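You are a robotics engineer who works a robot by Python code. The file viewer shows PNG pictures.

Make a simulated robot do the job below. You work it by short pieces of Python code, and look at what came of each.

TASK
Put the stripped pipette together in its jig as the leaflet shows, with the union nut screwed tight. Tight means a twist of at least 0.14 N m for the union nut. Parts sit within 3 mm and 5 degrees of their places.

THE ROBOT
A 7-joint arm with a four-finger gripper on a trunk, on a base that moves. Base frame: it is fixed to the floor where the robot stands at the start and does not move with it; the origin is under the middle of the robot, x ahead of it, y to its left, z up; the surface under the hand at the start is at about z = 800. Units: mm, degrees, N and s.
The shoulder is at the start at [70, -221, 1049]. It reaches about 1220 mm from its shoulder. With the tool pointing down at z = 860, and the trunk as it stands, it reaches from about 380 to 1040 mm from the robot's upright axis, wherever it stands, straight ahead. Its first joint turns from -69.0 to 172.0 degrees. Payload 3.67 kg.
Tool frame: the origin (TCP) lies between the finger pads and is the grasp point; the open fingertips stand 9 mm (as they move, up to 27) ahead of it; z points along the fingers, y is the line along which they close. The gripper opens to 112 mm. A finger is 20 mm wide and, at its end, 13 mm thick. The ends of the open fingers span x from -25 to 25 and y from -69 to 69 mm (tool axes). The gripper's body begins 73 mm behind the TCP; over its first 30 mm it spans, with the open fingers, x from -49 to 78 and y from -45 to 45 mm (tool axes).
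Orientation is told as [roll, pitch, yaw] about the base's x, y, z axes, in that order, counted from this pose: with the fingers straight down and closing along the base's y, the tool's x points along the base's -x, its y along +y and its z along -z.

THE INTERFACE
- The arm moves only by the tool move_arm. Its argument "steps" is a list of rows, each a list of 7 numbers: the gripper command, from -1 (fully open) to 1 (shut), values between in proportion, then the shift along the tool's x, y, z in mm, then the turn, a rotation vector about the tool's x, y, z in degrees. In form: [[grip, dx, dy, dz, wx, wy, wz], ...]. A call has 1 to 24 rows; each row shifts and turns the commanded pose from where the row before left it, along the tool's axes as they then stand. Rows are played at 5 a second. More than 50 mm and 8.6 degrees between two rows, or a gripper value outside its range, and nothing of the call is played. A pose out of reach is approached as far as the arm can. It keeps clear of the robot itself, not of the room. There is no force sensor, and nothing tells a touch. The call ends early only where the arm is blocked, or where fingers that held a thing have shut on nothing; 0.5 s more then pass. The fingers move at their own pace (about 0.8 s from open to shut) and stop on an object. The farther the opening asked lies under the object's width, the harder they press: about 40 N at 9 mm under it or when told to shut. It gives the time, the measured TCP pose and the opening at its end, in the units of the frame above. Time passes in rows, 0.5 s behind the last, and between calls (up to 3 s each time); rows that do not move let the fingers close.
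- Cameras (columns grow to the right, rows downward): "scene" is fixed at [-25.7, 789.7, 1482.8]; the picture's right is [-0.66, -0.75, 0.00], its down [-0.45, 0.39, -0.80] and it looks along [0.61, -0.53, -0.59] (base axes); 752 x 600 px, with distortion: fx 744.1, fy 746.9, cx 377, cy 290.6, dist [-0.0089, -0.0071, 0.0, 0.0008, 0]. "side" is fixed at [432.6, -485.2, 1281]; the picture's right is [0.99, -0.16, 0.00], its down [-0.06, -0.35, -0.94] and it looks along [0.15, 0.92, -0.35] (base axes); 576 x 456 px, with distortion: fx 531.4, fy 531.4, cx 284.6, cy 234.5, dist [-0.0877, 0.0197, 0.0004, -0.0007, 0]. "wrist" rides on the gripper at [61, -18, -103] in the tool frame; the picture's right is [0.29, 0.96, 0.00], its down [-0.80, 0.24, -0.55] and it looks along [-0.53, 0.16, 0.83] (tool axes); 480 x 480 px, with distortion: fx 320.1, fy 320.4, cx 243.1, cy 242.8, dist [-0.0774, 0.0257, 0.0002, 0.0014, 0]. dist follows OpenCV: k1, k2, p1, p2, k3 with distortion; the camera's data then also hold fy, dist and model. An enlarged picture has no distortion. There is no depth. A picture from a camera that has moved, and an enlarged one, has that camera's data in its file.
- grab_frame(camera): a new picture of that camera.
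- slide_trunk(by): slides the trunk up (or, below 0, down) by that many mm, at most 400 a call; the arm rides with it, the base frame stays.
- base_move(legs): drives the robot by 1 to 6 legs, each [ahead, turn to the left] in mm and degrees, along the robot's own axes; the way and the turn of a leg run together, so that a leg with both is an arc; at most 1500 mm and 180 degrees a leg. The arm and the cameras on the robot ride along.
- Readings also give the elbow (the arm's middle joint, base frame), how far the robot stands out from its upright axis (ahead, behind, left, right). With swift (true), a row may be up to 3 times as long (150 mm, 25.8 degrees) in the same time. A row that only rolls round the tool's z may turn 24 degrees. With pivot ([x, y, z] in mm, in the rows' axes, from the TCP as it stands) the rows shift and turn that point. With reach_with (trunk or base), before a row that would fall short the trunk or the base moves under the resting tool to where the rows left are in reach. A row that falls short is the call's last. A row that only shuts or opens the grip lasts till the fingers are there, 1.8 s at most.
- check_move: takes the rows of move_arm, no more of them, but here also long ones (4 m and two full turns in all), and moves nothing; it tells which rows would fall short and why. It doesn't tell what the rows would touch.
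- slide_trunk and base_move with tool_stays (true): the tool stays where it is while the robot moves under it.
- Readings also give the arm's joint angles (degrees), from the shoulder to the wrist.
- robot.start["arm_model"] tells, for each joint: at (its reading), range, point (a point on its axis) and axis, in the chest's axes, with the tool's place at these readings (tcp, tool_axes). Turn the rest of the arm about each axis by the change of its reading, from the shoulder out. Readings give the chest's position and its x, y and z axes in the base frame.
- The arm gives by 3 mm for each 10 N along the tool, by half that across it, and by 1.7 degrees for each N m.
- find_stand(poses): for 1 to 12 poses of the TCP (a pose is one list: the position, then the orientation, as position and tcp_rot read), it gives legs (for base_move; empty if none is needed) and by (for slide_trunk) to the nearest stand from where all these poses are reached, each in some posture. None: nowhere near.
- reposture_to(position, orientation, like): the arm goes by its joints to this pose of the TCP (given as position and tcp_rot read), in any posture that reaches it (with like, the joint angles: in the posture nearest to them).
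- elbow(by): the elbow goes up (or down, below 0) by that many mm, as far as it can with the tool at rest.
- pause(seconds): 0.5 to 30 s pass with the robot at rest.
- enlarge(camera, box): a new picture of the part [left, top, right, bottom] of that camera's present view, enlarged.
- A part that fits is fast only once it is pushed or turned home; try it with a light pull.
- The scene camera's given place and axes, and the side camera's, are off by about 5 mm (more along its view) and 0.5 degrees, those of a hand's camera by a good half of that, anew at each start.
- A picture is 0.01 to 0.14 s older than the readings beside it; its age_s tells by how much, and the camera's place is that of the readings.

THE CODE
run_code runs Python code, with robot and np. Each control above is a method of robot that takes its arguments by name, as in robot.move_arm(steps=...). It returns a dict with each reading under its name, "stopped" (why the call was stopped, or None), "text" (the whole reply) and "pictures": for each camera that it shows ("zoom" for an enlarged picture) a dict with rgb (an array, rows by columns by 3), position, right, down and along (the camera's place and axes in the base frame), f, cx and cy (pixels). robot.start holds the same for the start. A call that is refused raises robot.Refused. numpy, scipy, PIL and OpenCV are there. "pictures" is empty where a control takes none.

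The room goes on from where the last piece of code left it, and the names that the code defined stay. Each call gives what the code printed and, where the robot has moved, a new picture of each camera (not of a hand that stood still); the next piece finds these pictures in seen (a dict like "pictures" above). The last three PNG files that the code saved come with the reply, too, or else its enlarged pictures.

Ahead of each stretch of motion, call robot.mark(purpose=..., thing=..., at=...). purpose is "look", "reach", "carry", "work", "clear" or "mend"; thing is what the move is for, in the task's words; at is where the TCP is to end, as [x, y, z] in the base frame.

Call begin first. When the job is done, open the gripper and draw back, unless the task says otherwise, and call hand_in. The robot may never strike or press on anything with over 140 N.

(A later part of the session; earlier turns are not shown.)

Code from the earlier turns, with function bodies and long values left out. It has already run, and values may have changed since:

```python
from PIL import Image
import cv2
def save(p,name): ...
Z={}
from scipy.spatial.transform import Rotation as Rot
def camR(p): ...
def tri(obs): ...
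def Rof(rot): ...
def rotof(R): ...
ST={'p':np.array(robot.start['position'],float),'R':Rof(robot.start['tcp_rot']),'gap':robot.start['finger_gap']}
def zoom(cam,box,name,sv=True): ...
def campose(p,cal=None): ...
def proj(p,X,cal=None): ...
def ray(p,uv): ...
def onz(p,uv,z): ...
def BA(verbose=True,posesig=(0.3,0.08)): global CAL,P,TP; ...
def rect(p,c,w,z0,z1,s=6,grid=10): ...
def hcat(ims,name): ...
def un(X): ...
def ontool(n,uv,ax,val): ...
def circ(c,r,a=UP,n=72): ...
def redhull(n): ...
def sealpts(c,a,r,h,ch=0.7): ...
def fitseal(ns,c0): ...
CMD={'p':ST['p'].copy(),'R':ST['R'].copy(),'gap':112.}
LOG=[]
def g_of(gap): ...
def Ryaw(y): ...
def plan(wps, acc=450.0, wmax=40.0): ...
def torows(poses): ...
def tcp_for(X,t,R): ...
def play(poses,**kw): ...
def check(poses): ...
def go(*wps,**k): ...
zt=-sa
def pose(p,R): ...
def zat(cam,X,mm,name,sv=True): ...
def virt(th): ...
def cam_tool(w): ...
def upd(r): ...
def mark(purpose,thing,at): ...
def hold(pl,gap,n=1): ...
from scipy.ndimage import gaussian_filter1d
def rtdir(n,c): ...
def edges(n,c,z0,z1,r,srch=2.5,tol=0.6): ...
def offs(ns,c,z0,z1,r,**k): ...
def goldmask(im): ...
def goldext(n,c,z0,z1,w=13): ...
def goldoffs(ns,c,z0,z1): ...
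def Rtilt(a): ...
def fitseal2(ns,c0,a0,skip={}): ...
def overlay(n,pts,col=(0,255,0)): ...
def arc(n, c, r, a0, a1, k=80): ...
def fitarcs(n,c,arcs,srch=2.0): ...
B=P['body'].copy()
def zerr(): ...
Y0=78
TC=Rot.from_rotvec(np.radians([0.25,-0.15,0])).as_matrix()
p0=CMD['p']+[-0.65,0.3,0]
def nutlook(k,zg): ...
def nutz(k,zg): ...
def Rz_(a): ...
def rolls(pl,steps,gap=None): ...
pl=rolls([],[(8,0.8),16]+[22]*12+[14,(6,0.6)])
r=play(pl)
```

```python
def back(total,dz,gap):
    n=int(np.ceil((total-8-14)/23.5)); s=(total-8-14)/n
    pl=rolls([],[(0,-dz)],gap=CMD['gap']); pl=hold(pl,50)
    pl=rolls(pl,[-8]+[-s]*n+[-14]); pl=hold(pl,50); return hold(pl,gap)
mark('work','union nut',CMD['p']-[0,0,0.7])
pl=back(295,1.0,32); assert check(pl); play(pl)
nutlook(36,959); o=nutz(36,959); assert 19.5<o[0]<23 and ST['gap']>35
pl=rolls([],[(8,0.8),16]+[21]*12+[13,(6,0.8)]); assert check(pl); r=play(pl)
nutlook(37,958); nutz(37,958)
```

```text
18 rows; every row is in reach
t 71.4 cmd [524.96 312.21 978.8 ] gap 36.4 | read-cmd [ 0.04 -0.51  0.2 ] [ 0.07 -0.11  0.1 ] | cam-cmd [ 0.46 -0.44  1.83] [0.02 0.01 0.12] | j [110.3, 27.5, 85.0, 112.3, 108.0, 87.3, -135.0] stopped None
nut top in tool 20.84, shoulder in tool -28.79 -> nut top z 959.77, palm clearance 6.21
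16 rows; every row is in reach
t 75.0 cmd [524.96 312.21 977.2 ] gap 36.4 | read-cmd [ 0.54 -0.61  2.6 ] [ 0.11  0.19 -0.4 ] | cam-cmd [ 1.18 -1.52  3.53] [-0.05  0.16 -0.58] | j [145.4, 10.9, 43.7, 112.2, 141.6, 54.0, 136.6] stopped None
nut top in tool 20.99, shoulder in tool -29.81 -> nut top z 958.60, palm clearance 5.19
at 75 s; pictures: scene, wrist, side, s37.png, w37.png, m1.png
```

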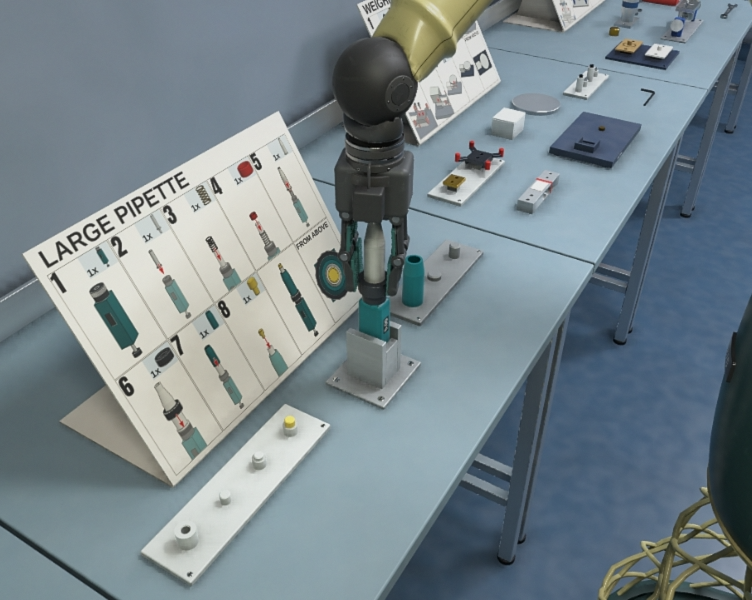

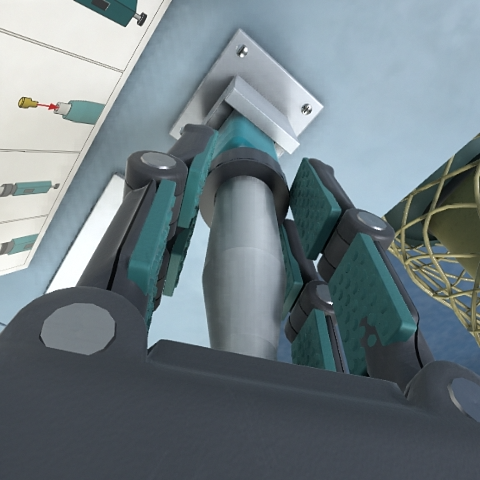

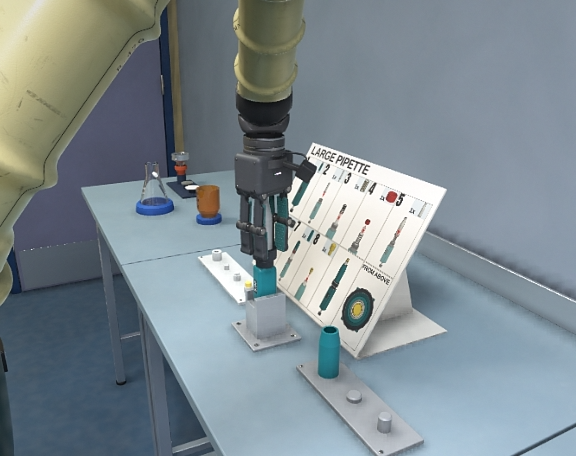

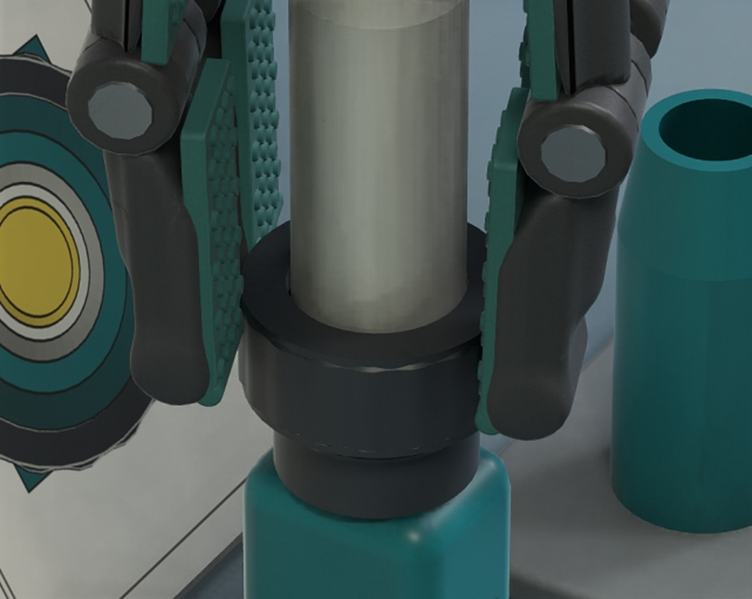

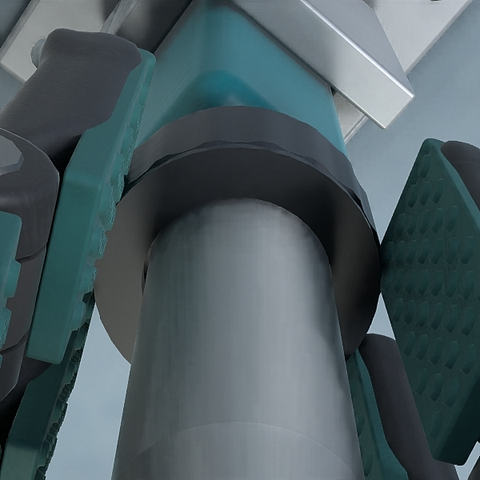

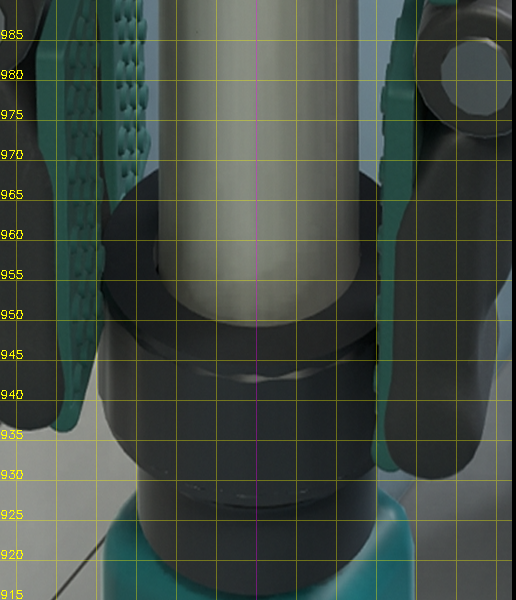

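```python
mark('work','union nut',CMD['p']-[0,0,0.8])
pl=back(315,0.6,33); assert check(pl); play(pl)
nutlook(38,959); o=nutz(38,959); assert 19.5<o[0]<23 and ST['gap']>35
pl=rolls([],[(8,0.7),16]+[21.5]*14+[14,(6,0.7)]); assert check(pl); r=play(pl)
nutlook(39,958); nutz(39,958)
```

```text
19 rows; every row is in reach
t 79.6 cmd [524.96 312.21 977.8 ] gap 37.0 | read-cmd [ 0.34 -1.31  0.7 ] [-0.27 -0.05  0.2 ] | cam-cmd [-1.36 -1.38  1.15] [-0.27  0.04 -0.01] | j [108.3, 27.4, 87.1, 112.2, 107.1, 89.2, -154.4] stopped None
nut top in tool 21.07, shoulder in tool -29.63 -> nut top z 958.70, palm clearance 5.37
18 rows; every row is in reach
t 83.6 cmd [524.96 312.21 976.4 ] gap 37.0 | read-cmd [ 0.34 -1.41  1.1 ] [ 0.14  0.22 -0.1 ] | cam-cmd [-0.62 -1.96  1.77] [ 0.09  0.03 -0.14] | j [149.1, 6.6, 38.9, 112.3, 148.8, 50.3, 160.2] stopped None
nut top in tool 20.73, shoulder in tool -32.28 -> nut top z 956.39, palm clearance 2.72
at 84 s; pictures: scene, wrist, side, s39.png, w39.png, m1.png
```

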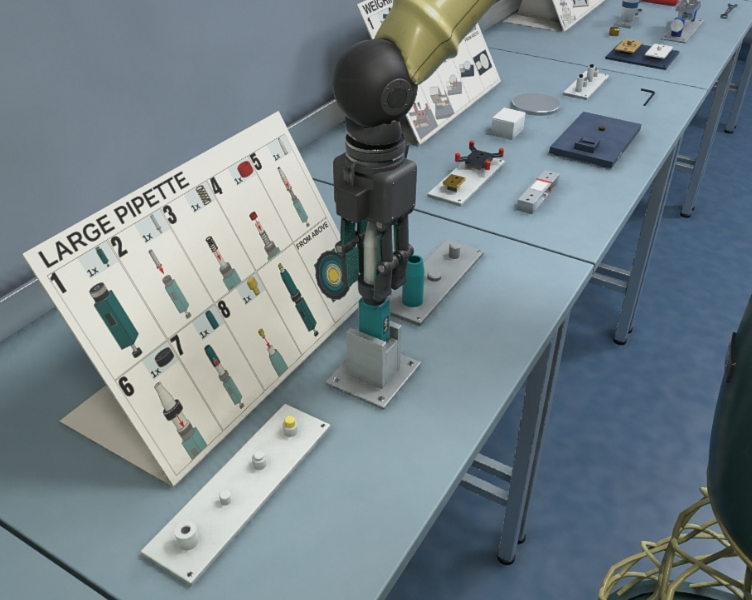

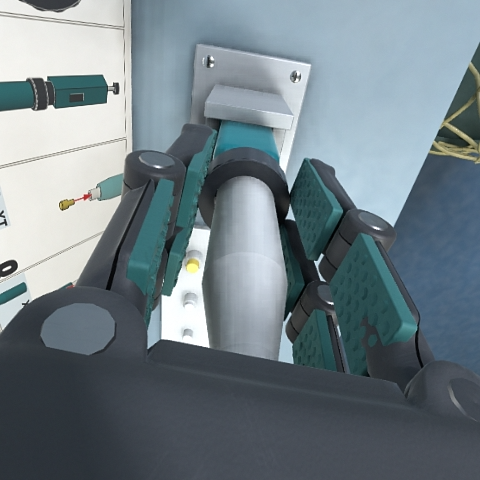

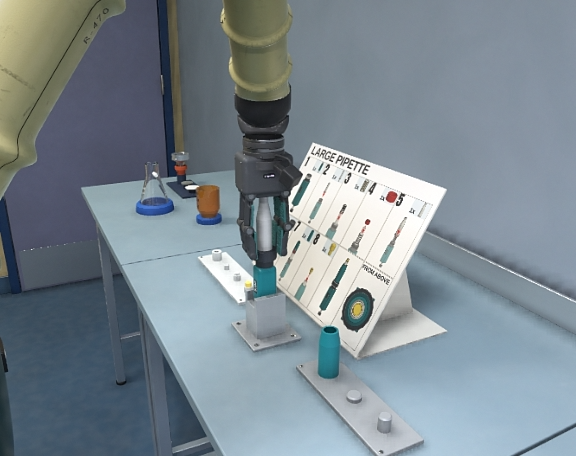

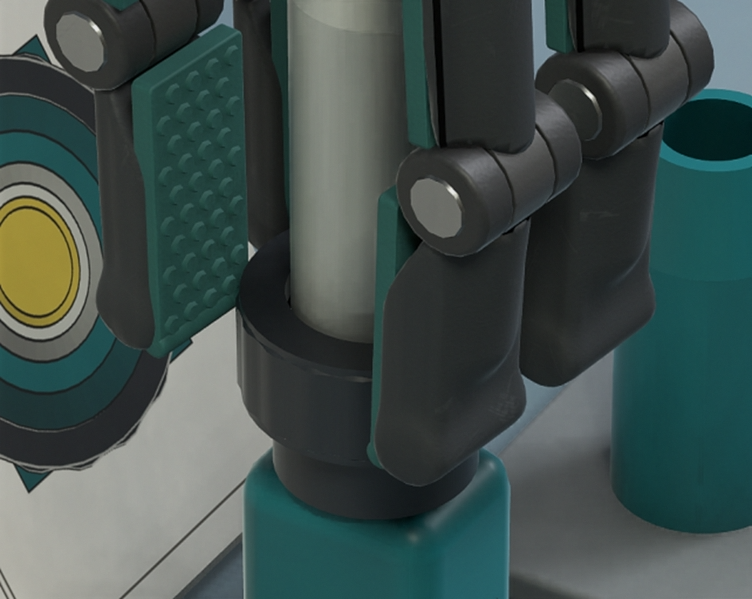

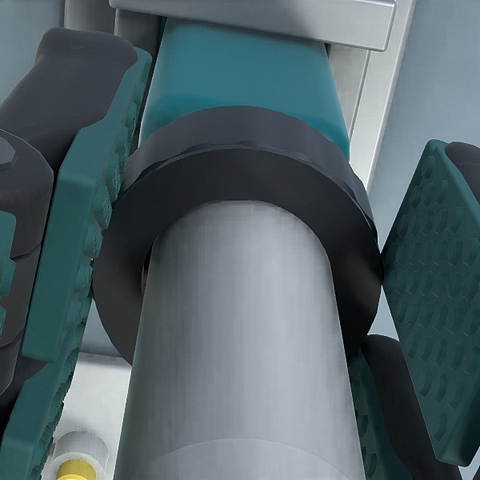

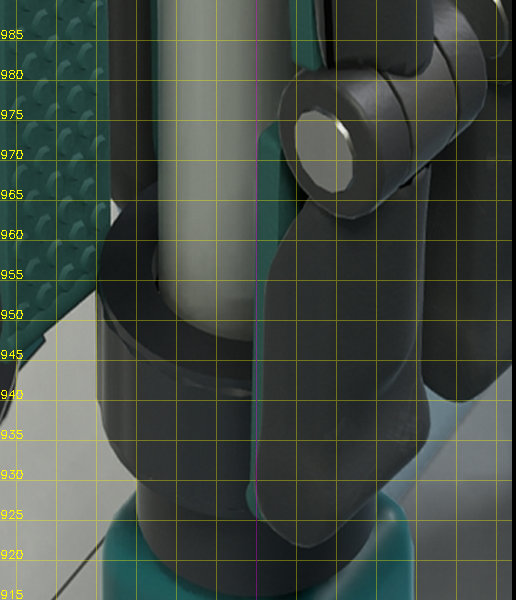

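```python
def lag():
    f=lambda A: np.degrees(Rot.from_matrix(A@CMD['R'].T).as_rotvec())[2]
    return (f(ST['R'])+f(ST['rR']))/2
def unwrap(n,zt=20.9):
    p=Z[n]; a=np.radians(np.arange(-70,40,0.125)); rows=[]
    for r,z in [(r,zt) for r in np.arange(17,19.3,0.08)]+[(19.5,zt+d) for d in np.arange(0,10,0.2)]:
        rows.append(np.stack([r*np.cos(a),r*np.sin(a),0*a+z],1))
    uv=proj(n,p['tp']+np.array(rows)@p['tR'].T).astype(np.float32)
    im=cv2.remap(np.asarray(p['rgb']).astype(np.uint8),uv[...,0],uv[...,1],cv2.INTER_CUBIC).astype(float)
    return np.clip(im*110/np.median(im),0,255).astype(np.uint8)
mark('work','union nut',CMD['p']-[0,0,0.9])
pl=back(270,0,33)[1:]; assert check(pl); play(pl)
nutlook(40,956); o=nutz(40,956); assert 20.3<o[0]<23 and ST['gap']>35
zt=o[0]
pl=rolls([],[(8,0.5),16]+[20]*4+[12,(6,0.4)]); assert check(pl); r=play(pl)
nutlook(41,956); nutz(41,956); print('lag',lag())
Image.fromarray(np.vstack([unwrap('w40',zt),unwrap('w41',zt)])).save('m2.png')
```

```text
16 rows; every row is in reach
t 87.6 cmd [524.96 312.21 976.4 ] gap 37.7 | read-cmd [-0.66 -1.11  2.4 ] [ 0.05  0.2  -0.1 ] | cam-cmd [-0.73 -0.96  1.82] [-0.06  0.12 -0.2 ] | j [114.4, 26.9, 80.1, 112.3, 110.6, 83.2, -81.1] stopped None
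nut top in tool 18.78, shoulder in tool -32.99 -> nut top z 957.63, palm clearance 2.01
Traceback (most recent call last):
  File "code51", line 14, in <module>
    nutlook(40,956); o=nutz(40,956); assert 20.3<o[0]<23 and ST['gap']>35
                                            ^^^^^^^^^^^^^^^^^^^^^^^^^^^^^
AssertionError
at 88 s; pictures: scene, wrist, side, s40.png, w40.png, m1.png
```

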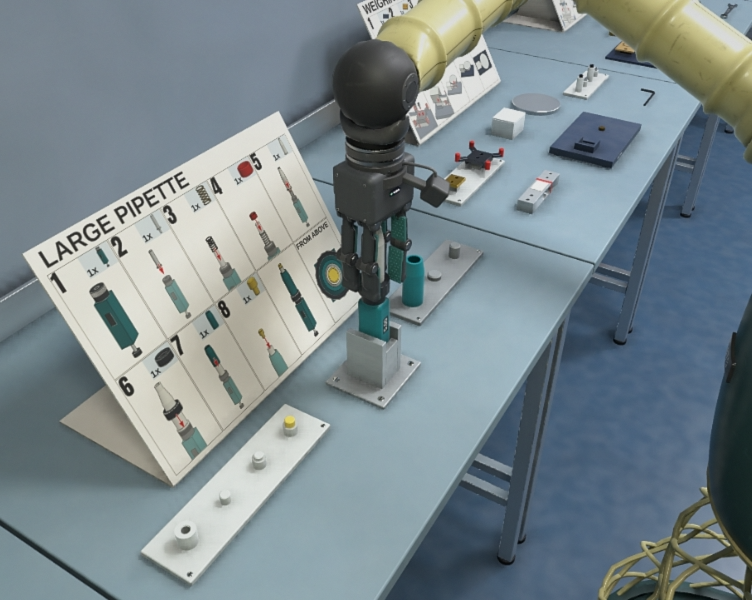

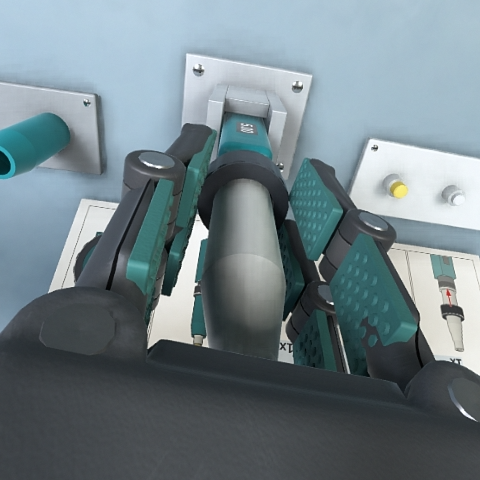

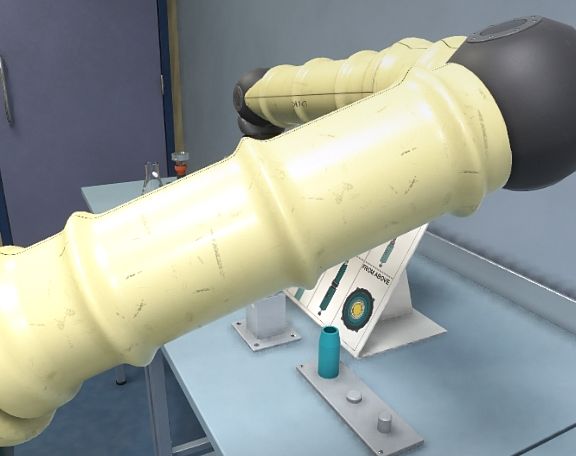

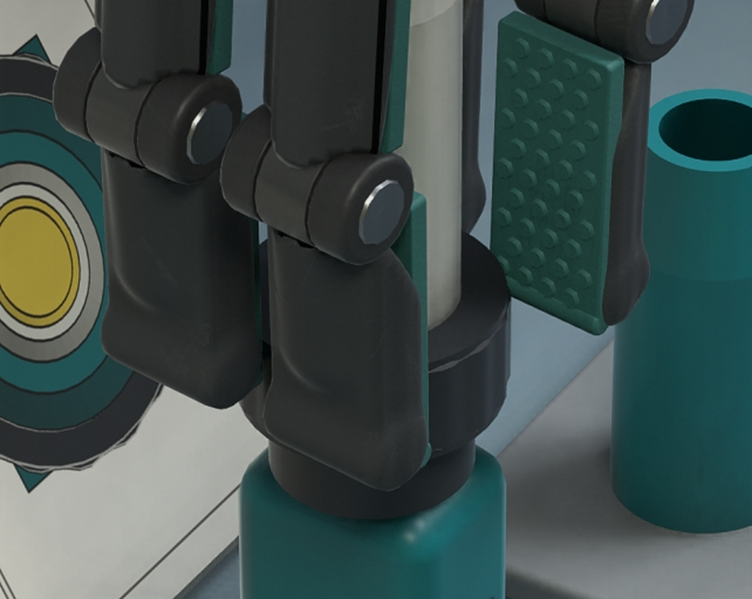

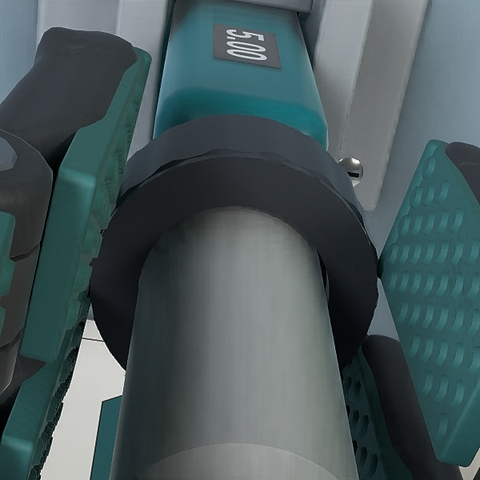

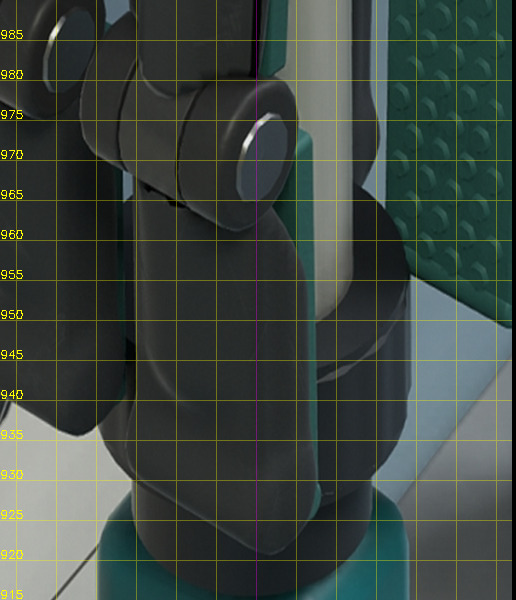

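```python
pl=[(CMD['p']+[0.9,-0.7,-0.4],CMD['R']@Rz_(8),33)]
pl=rolls(pl,[16]+[20]*4+[12,(6,0.4)]); assert check(pl); r=play(pl)
nutlook(41,956); o=nutz(41,956); print('lag',lag())
Image.fromarray(np.vstack([unwrap('w40',18.8),unwrap('w41',o[0])])).save('m2.png')
```

```text
8 rows; every row is in reach
t 89.6 cmd [525.86 311.51 975.6 ] gap 37.5 | read-cmd [0.14 0.19 1.  ] [-0.2  -0.52 -0.  ] | cam-cmd [-0.2  -0.41  3.01] [-0.22 -0.45  0.06] | j [127.6, 23.0, 65.0, 112.4, 119.4, 71.2, 35.2] stopped None
nut top in tool 19.44, shoulder in tool -28.86 -> nut top z 961.10, palm clearance 6.14
lag 0.030019318659462463
at 90 s; pictures: scene, wrist, side, w41.png, m1.png, m2.png
```

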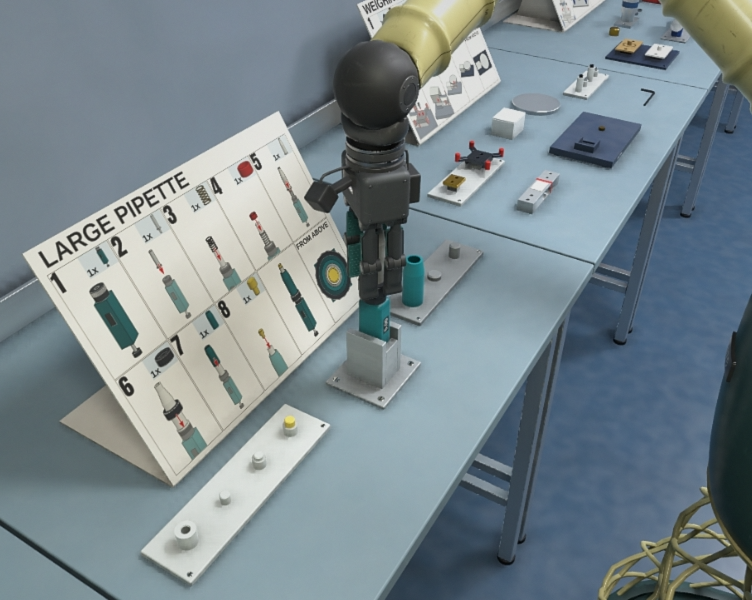

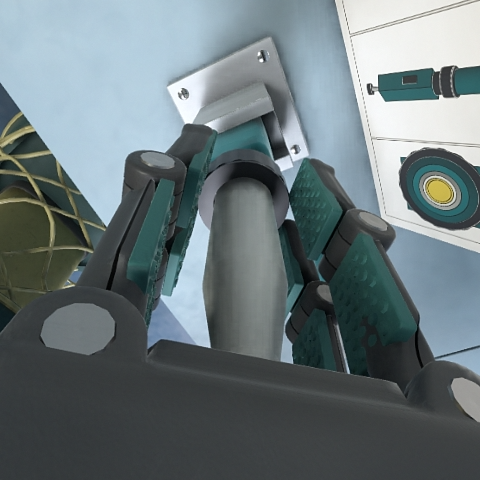

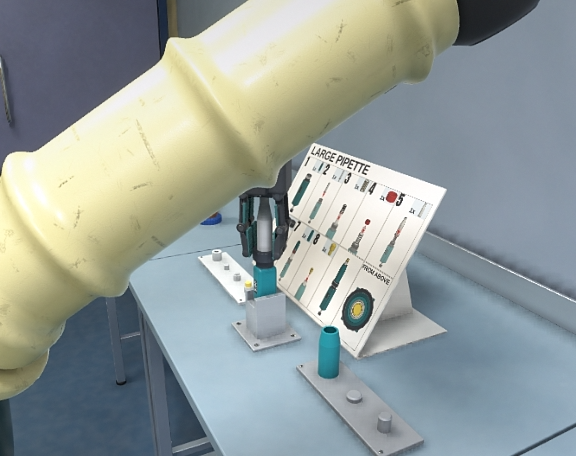

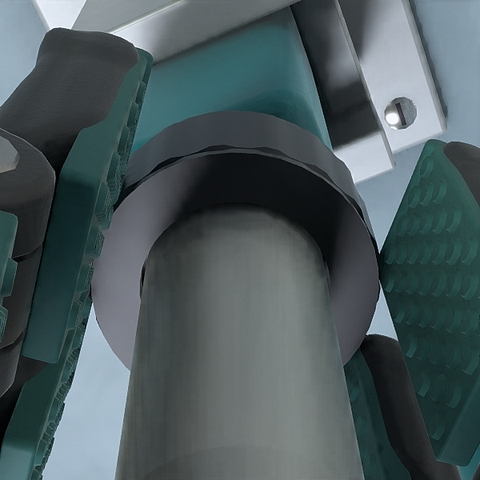

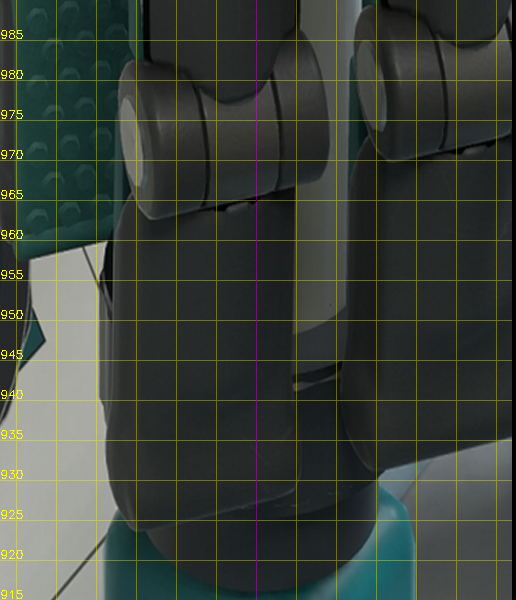

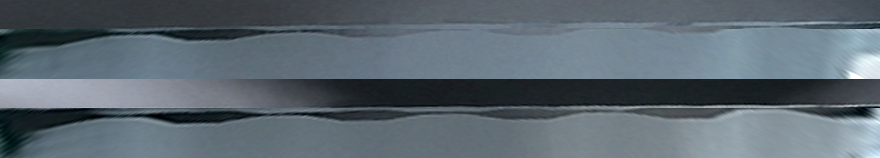

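```python
zat('side',[B[0],B[1],1040],60,'d41',0); zat('side',[B[0],B[1],945],70,'d42',0)
hcat([rect('d41',B,32,1010,1070,8,5),rect('d42',B,32,910,980,8,5)],'m1.png')
```

```text
at 90 s; pictures: m1.png
```

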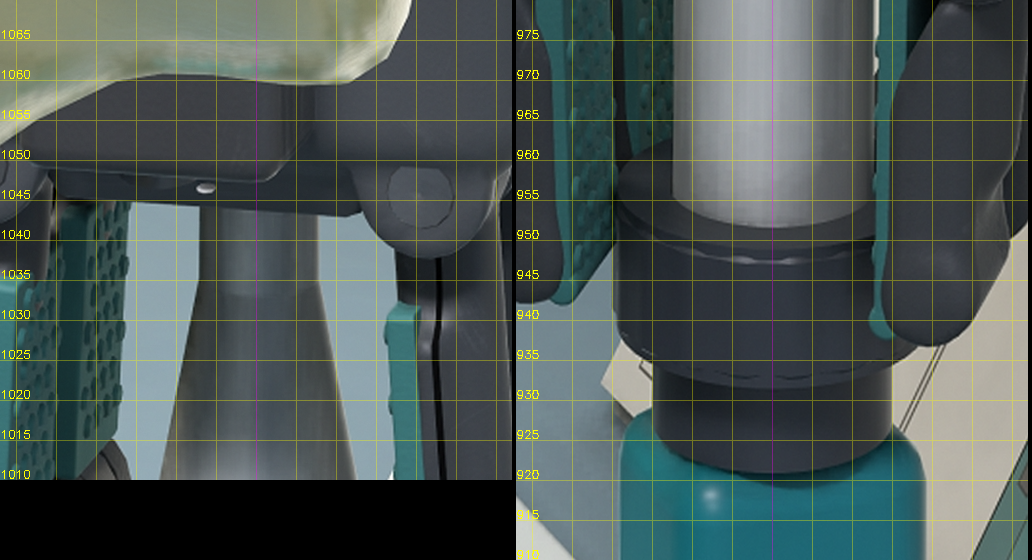

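```python
def ztop(n):
    p=Z[n]; c=p['tp']+p['tR']@np.array([0,0,20]); uv=fitarcs(n,c,[(0,19.3,-45,45),(-16,19.3,-35,35)],1.0)
    o,d=ray(n,uv); o=p['tR'].T@(o-p['tp']); d=p['tR'].T@d; t=-(o[:2]@d[:2])/(d[:2]@d[:2]); return (o+d*t)[2]
STR={}
def phase(n):
    s=unwrap(n,ztop(n)); STR[n]=s; g=s.astype(float).mean(2); d=np.abs(g[32:44]-g[48:56].mean(0)); d=np.minimum(d,12).mean(0)[80:800]
    a=np.arange(-70,40,0.125)[80:800]; d=d-gaussian_filter1d(d,72); c=(d*np.exp(2j*np.pi*a/18)).mean(); return np.degrees(np.angle(c))/20,abs(c)
ph0=phase('w41'); print(phase('w40'),ph0)
k=42
for i in range(5):
    play(rolls([],[13,13])); k+=1; zoom('wrist',[170,115,320,265],'w%d'%k,0); ph=phase('w%d'%k)
    dph=(ph[0]-ph0[0]+9)%18-9; print(k,'lag',lag(),'phase',ph,dph); ph0=ph
    if lag()>0.3 or abs(dph)>2.5: break
Image.fromarray(np.vstack(list(STR.values()))).save('m2.png')
```

```text
(np.float64(-6.26977120066668), np.float64(0.5659388809215119)) (np.float64(-5.486999376846898), np.float64(0.6474529152126127))
t 90.6 cmd [525.86 311.51 975.6 ] gap 36.5 | read-cmd [ 0.24 -0.51  1.2 ] [-0.03  0.35  0.1 ] | cam-cmd [-0.28 -1.27  2.12] [-0.04  0.36  0.09] | j [130.7, 21.7, 61.1, 112.2, 122.9, 67.9, 58.6] stopped None
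43 lag 0.09479061305600697 phase (np.float64(4.137601777431136), np.float64(0.6706414873247079)) -8.375398845721968
at 91 s; pictures: scene, wrist, side, m2.png
```

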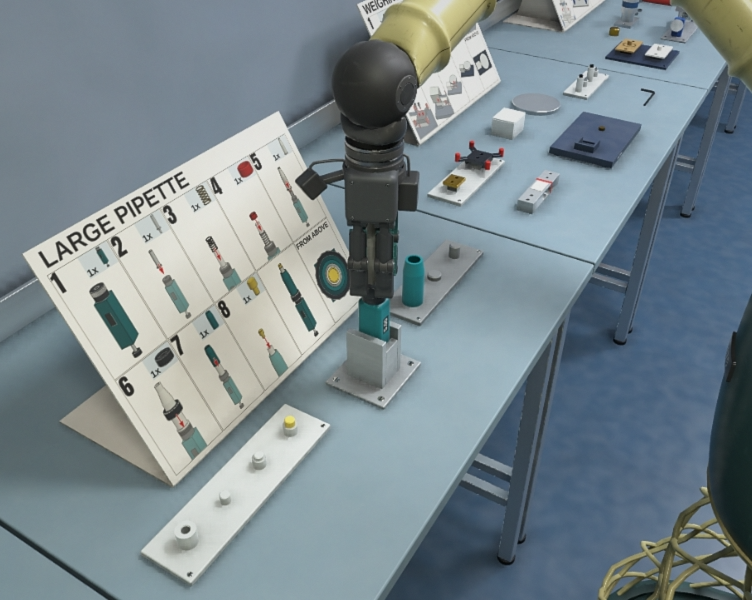

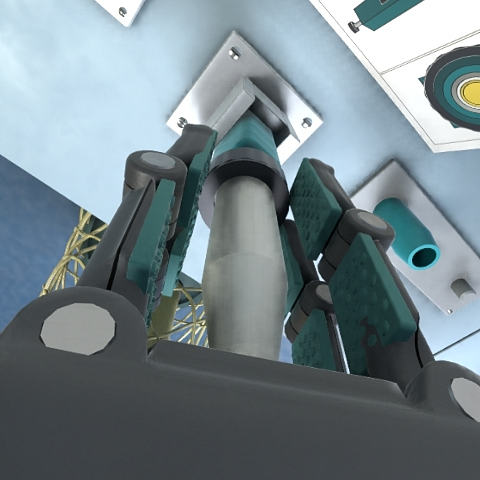

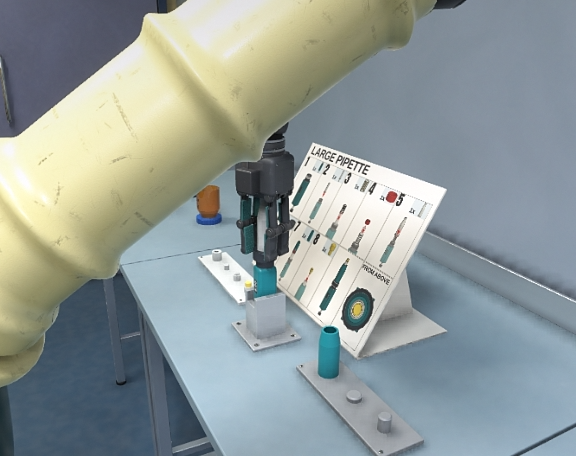

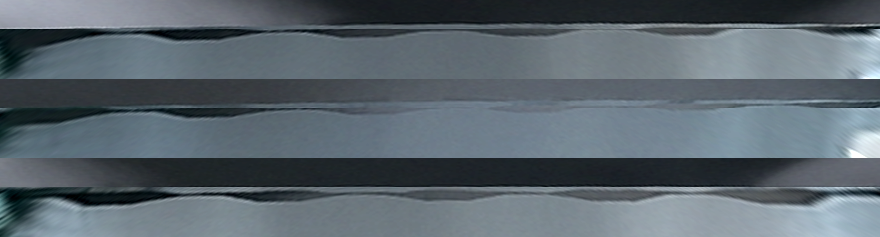

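```python
zat('side',[B[0],B[1],945],70,'d43',0); zat('scene',[B[0],B[1],955],85,'s43',0)
def br(im,g=2.0): return np.clip(im.astype(float)*g,0,255).astype(np.uint8)
Image.fromarray(np.vstack([br(rect(n,B,25,915,960,14,0)) for n in ['d42','d43']])).save('m1.png')
hcat([np.asarray(Z[n]['rgb']).astype(np.uint8) for n in ['w41','w43']],'m2.png')
print(nutz(43,956))
for l in LOG[-16:]:
    f=lambda A: np.degrees(Rot.from_matrix(A@l[1].T).as_rotvec())[2]
    print(round(rotof(l[1])[2],1),round(f(l[3]),2),round(f(l[5]),2))
```

```text
nut top in tool 20.81, shoulder in tool -32.33 -> nut top z 956.26, palm clearance 2.67
[np.float64(20.806863096794885), np.float64(-32.33237181742672)]
-87.3 -0.18 -0.1
-87.3 -0.18 -0.1
-87.3 -0.18 -0.1
-40.0 -0.09 -0.2
-40.0 -0.07 -0.0
78.0 -0.21 -0.3
78.0 -0.25 -0.2
78.0 -0.26 -0.2
130.0 -0.24 -0.2
65.0 0.12 0.1
130.0 -0.58 -0.4
85.0 -0.01 0.2
100.0 -0.14 -0.1
10.0 -0.2 -0.1
-112.0 0.06 -0.0
-138.0 0.09 0.1
at 91 s; pictures: m1.png, m2.png
```

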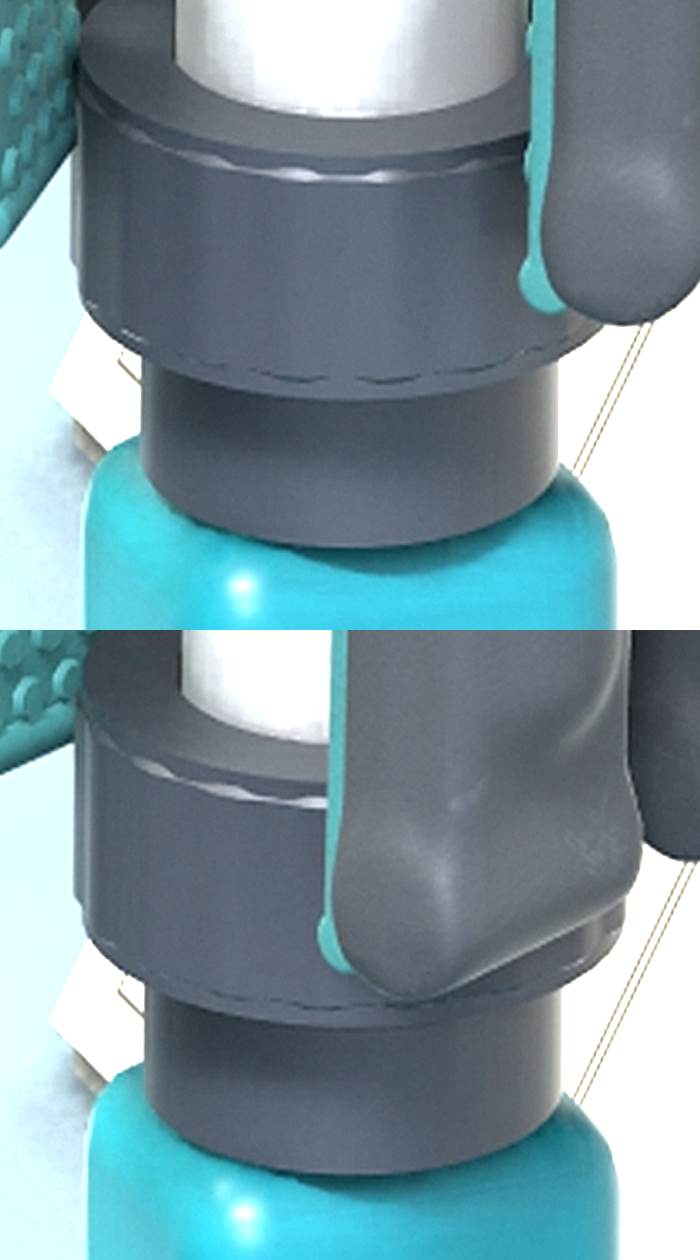

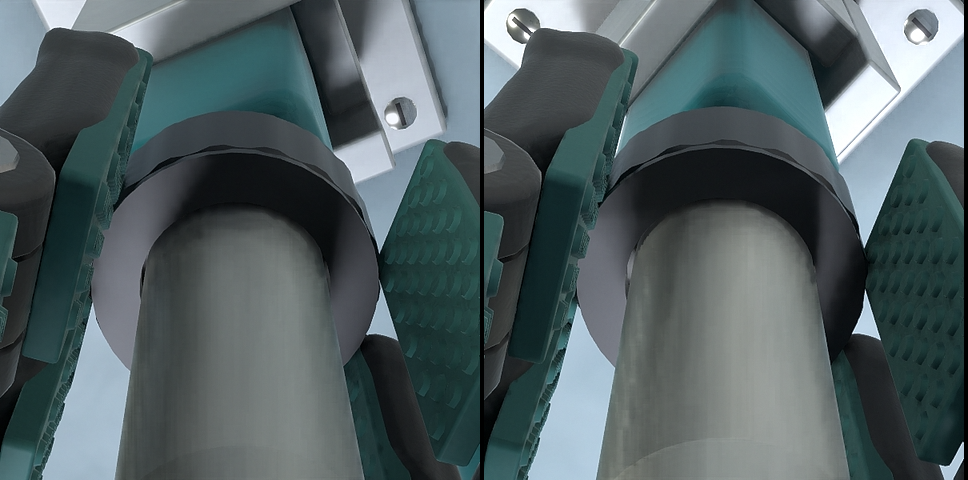

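```python
play(rolls(hold([],29),[4,4,4])); k=44; zoom('wrist',[170,115,320,265],'w44',0); ph=phase('w44'); print(k,'lag',lag(),'phase',ph,(ph[0]-ph0[0]+9)%18-9); ph0=ph
nutz(44,956)
zat('side',[B[0],B[1],945],70,'d44',0); zat('scene',[B[0],B[1],955],85,'s44',0)
hcat([br(rect(n,B,25,915,960,14,0)) for n in ['d43','d44']],'m1.png')
Image.fromarray(np.vstack([STR['w43'],STR['w44']])).save('m2.png')
```

```text
t 92.0 cmd [525.86 311.51 975.6 ] gap 37.3 | read-cmd [ 0.14 -0.41  1.2 ] [-0.2   0.06  1.4 ] | cam-cmd [ 0.01 -1.51  1.83] [-0.31  0.13  1.41] | j [132.3, 20.7, 59.3, 112.3, 124.2, 66.5, 68.2] stopped None
44 lag 1.4042022350461543 phase (np.float64(-4.955723711133392), np.float64(0.6586493498263292)) 8.906674511435472
nut top in tool 20.62, shoulder in tool -32.49 -> nut top z 956.29, palm clearance 2.51
at 92 s; pictures: scene, wrist, side, m1.png, m2.png
```

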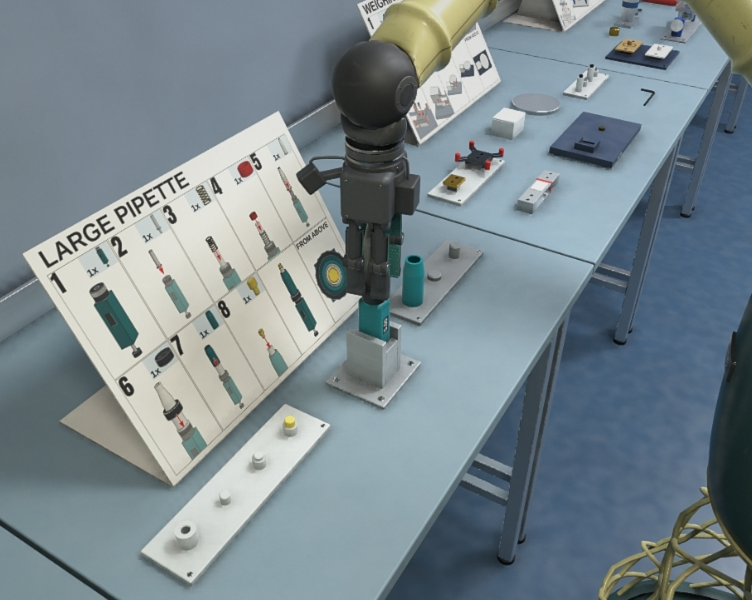

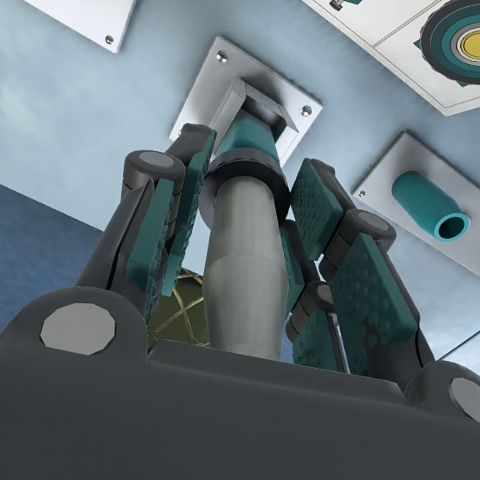

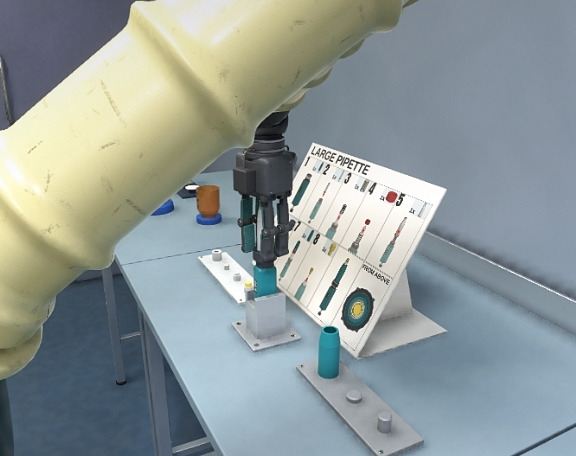

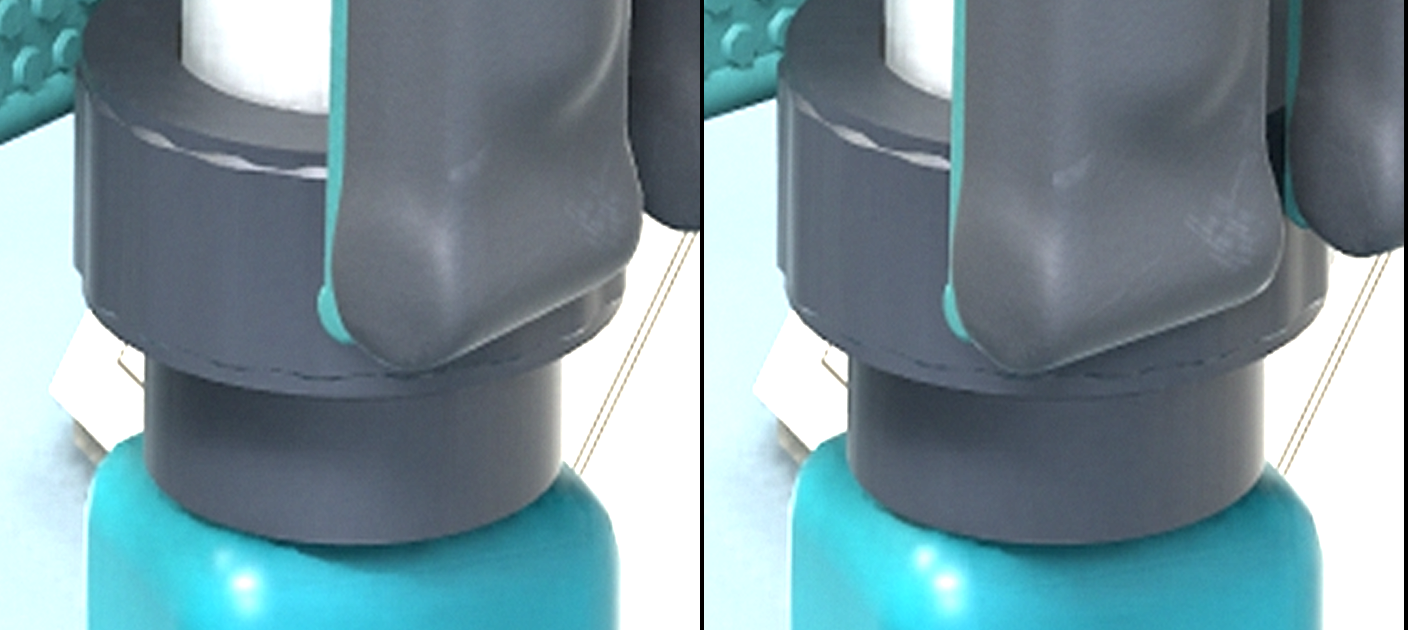

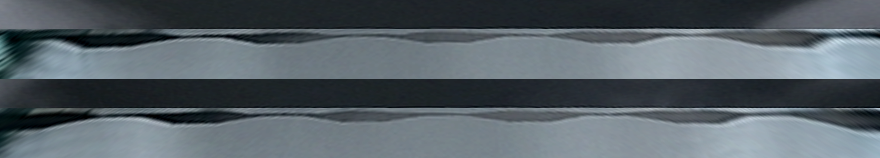

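```python
SL=P['sleeve'].copy(); SL[:2]+=offs(['s4','d1'],SL,835,855,15.7)
RV=TC@Ryaw(-105); OFF2=np.array([-0.3,-2.4,1.2])
grasp=np.array([SL[0],SL[1],845+27.7])-OFF2; tgt=grasp+[0,0,40]
p0=CMD['p']
mark('clear','union nut',p0+[0,0,115])
play(hold([],53))
mark('reach','sleeve',grasp)
go(dict(p=p0+[0,0,140],v=180,blend=28,R=TC@Ryaw(-132)),dict(p=np.r_[tgt[:2],p0[2]+120],blend=70,R=TC@Ryaw(-112)),dict(p=tgt+[0,0,40],R=RV),dict(p=tgt,v=100))
zat('wrist',SL-[0,0,20],80,'w45'); zat('scene',SL+[0,0,0],130,'s45'); zat('scene',[B[0],B[1],985],125,'s46')
uv=fitarcs('w45',SL,[(0,9.3,-180,180),(0,12.5,-180,180)],3)
print(ST['R'].T@(SL-ST['p']),ST['rR'].T@(SL-ST['rp']))
for z in (29,30,31,32): print(ontool('w45',uv,2,z))
```

```text
z 835 855 [[0.23, 31.75], [-0.45, 31.5]] -> dxy [-0.43  0.12]
t 92.6 cmd [525.86 311.51 975.6 ] gap 52.8 | read-cmd [-0.56 -1.61  1.4 ] [-0.2   0.06  0.1 ] | cam-cmd [-0.65 -1.74  2.23] [-0.16  0.16  0.07] | j [132.6, 20.7, 59.1, 112.4, 124.4, 66.3, 69.5] stopped None
14 rows; every row is in reach
t 95.7 cmd [602.64 169.19 911.5 ] gap 52.8 | read-cmd [ 0.76 -2.29  1.1 ] [-0.03  0.19 -0.2 ] | cam-cmd [ 0.81 -2.61  1.79] [-0.16  0.29 -0.06] | j [123.5, 41.5, 60.7, 120.6, 108.9, 73.2, 21.5] stopped None
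[-0.12 -1.04 31.47] [-0.49 -0.94 30.78]
[ 1.55 -0.52 29.  ]
[ 1.11 -0.38 30.  ]
[ 0.67 -0.25 31.  ]
[ 0.23 -0.11 32.  ]
at 96 s; pictures: scene, wrist, side, w45.png, s45.png, s46.png
```

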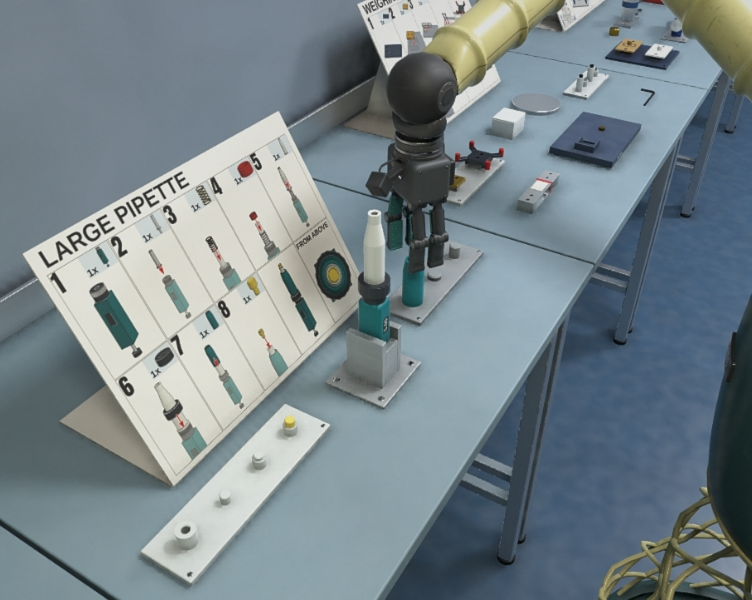

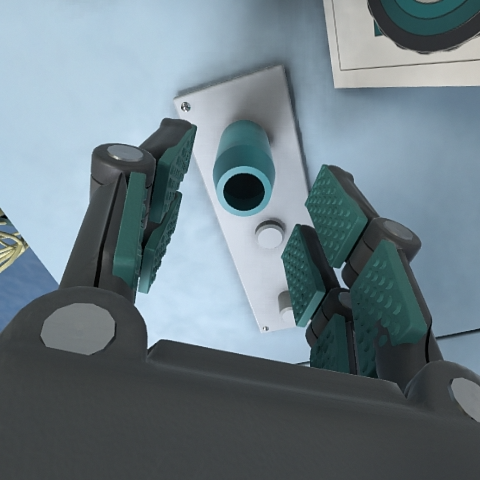

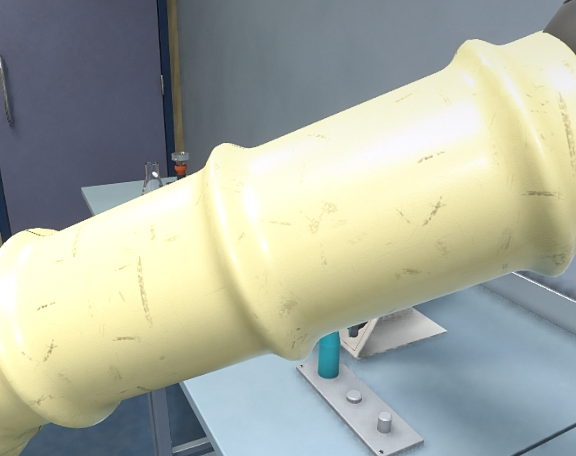

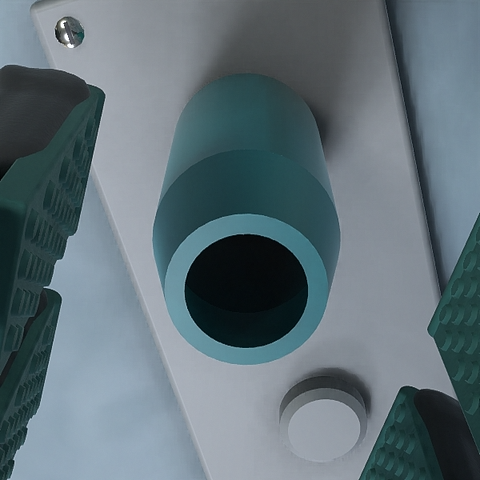

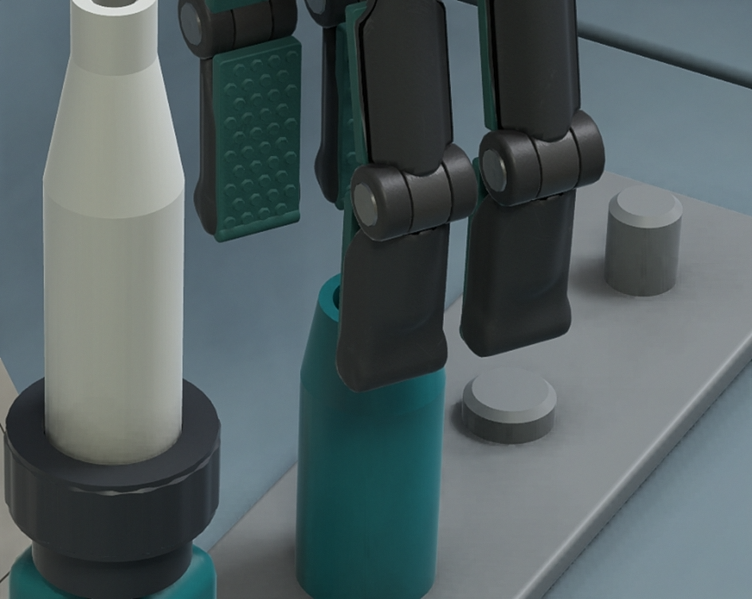

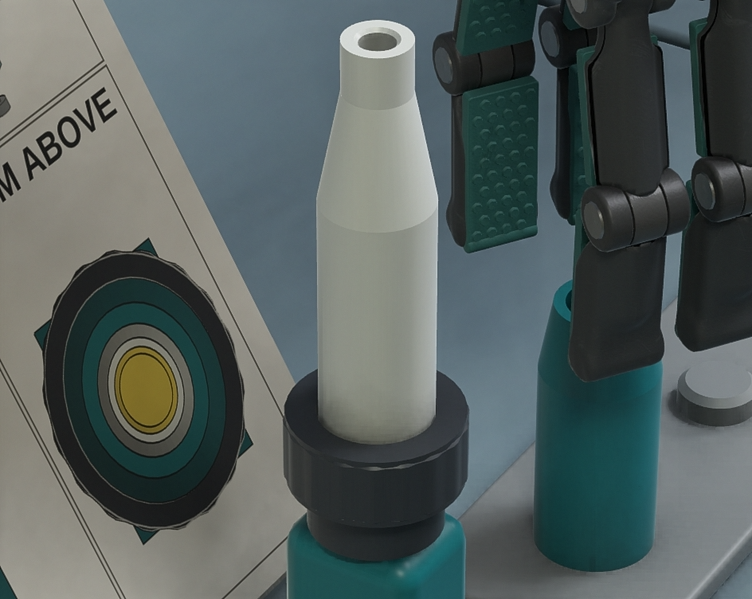

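```python
tgt=CMD['p']+RV@np.array([0.5,-0.3,0])-[0,0,40]
mark('reach','sleeve',tgt)
pl=hold(plan([dict(p=tgt,v=80,gap=40)]),21.5); assert check(pl); play(pl)
assert 27<ST['gap']<32
OFF=np.array([-0.4,-1.2,1.3])
tgt=np.array([B[0],B[1],1041+65.3])-OFF
mark('carry','sleeve',tgt-[0,0,85])
p0=CMD['p']
go(dict(p=p0+[0,0,25],v=80),dict(p=np.r_[p0[:2],tgt[2]+40],blend=80),dict(p=tgt+[0,0,45],blend=28),dict(p=tgt,v=70))
zat('side',[B[0],B[1],1050],140,'d47',0); zat('scene',[B[0],B[1],1030],100,'s47',0)
offs(['d47','s47'],B,992,1004,12.5); offs(['d47','s47'],B,1043,1053,15.75); print(edges('d47',B,1080,1092,15.75))
hcat([rect('d47',B,30,980,1125,5,5),rect('s47',B,30,980,1125,5,5)],'m1.png')
zoom('wrist',[165,110,335,285],'w47')
```

```text
5 rows; every row is in reach
t 97.4 cmd [602.48 169.75 871.5 ] gap 29.6 | read-cmd [ 0.62 -1.65  1.6 ] [-0.13  0.22 -0.1 ] | cam-cmd [-0.18 -1.78  2.33] [-0.11  0.28 -0.14] | j [121.1, 40.9, 58.7, 121.1, 105.7, 70.3, 22.7] stopped None
15 rows; every row is in reach
t 100.7 cmd [ 526.01  311.51 1105.  ] gap 29.6 | read-cmd [ 0.69 -1.01  1.  ] [-0.22  0.25 -0.1 ] | cam-cmd [ 1.11 -2.24  0.29] [-0.16  0.41 -0.18] | j [132.7, 24.3, 71.5, 105.8, 127.6, 82.0, 23.9] stopped None
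 z 992 1004 [[0.2, 24.8], [0.05, 25.1]] -> dxy [ 0.17 -0.22]
 z 1043 1053 [[0.68, 31.75], [0.4, 31.5]] -> dxy [ 0.56 -1.02]
(np.float64(-2.6749999999997502), np.float64(31.05000000000044))
at 101 s; pictures: scene, wrist, side, m1.png, w47.png
```

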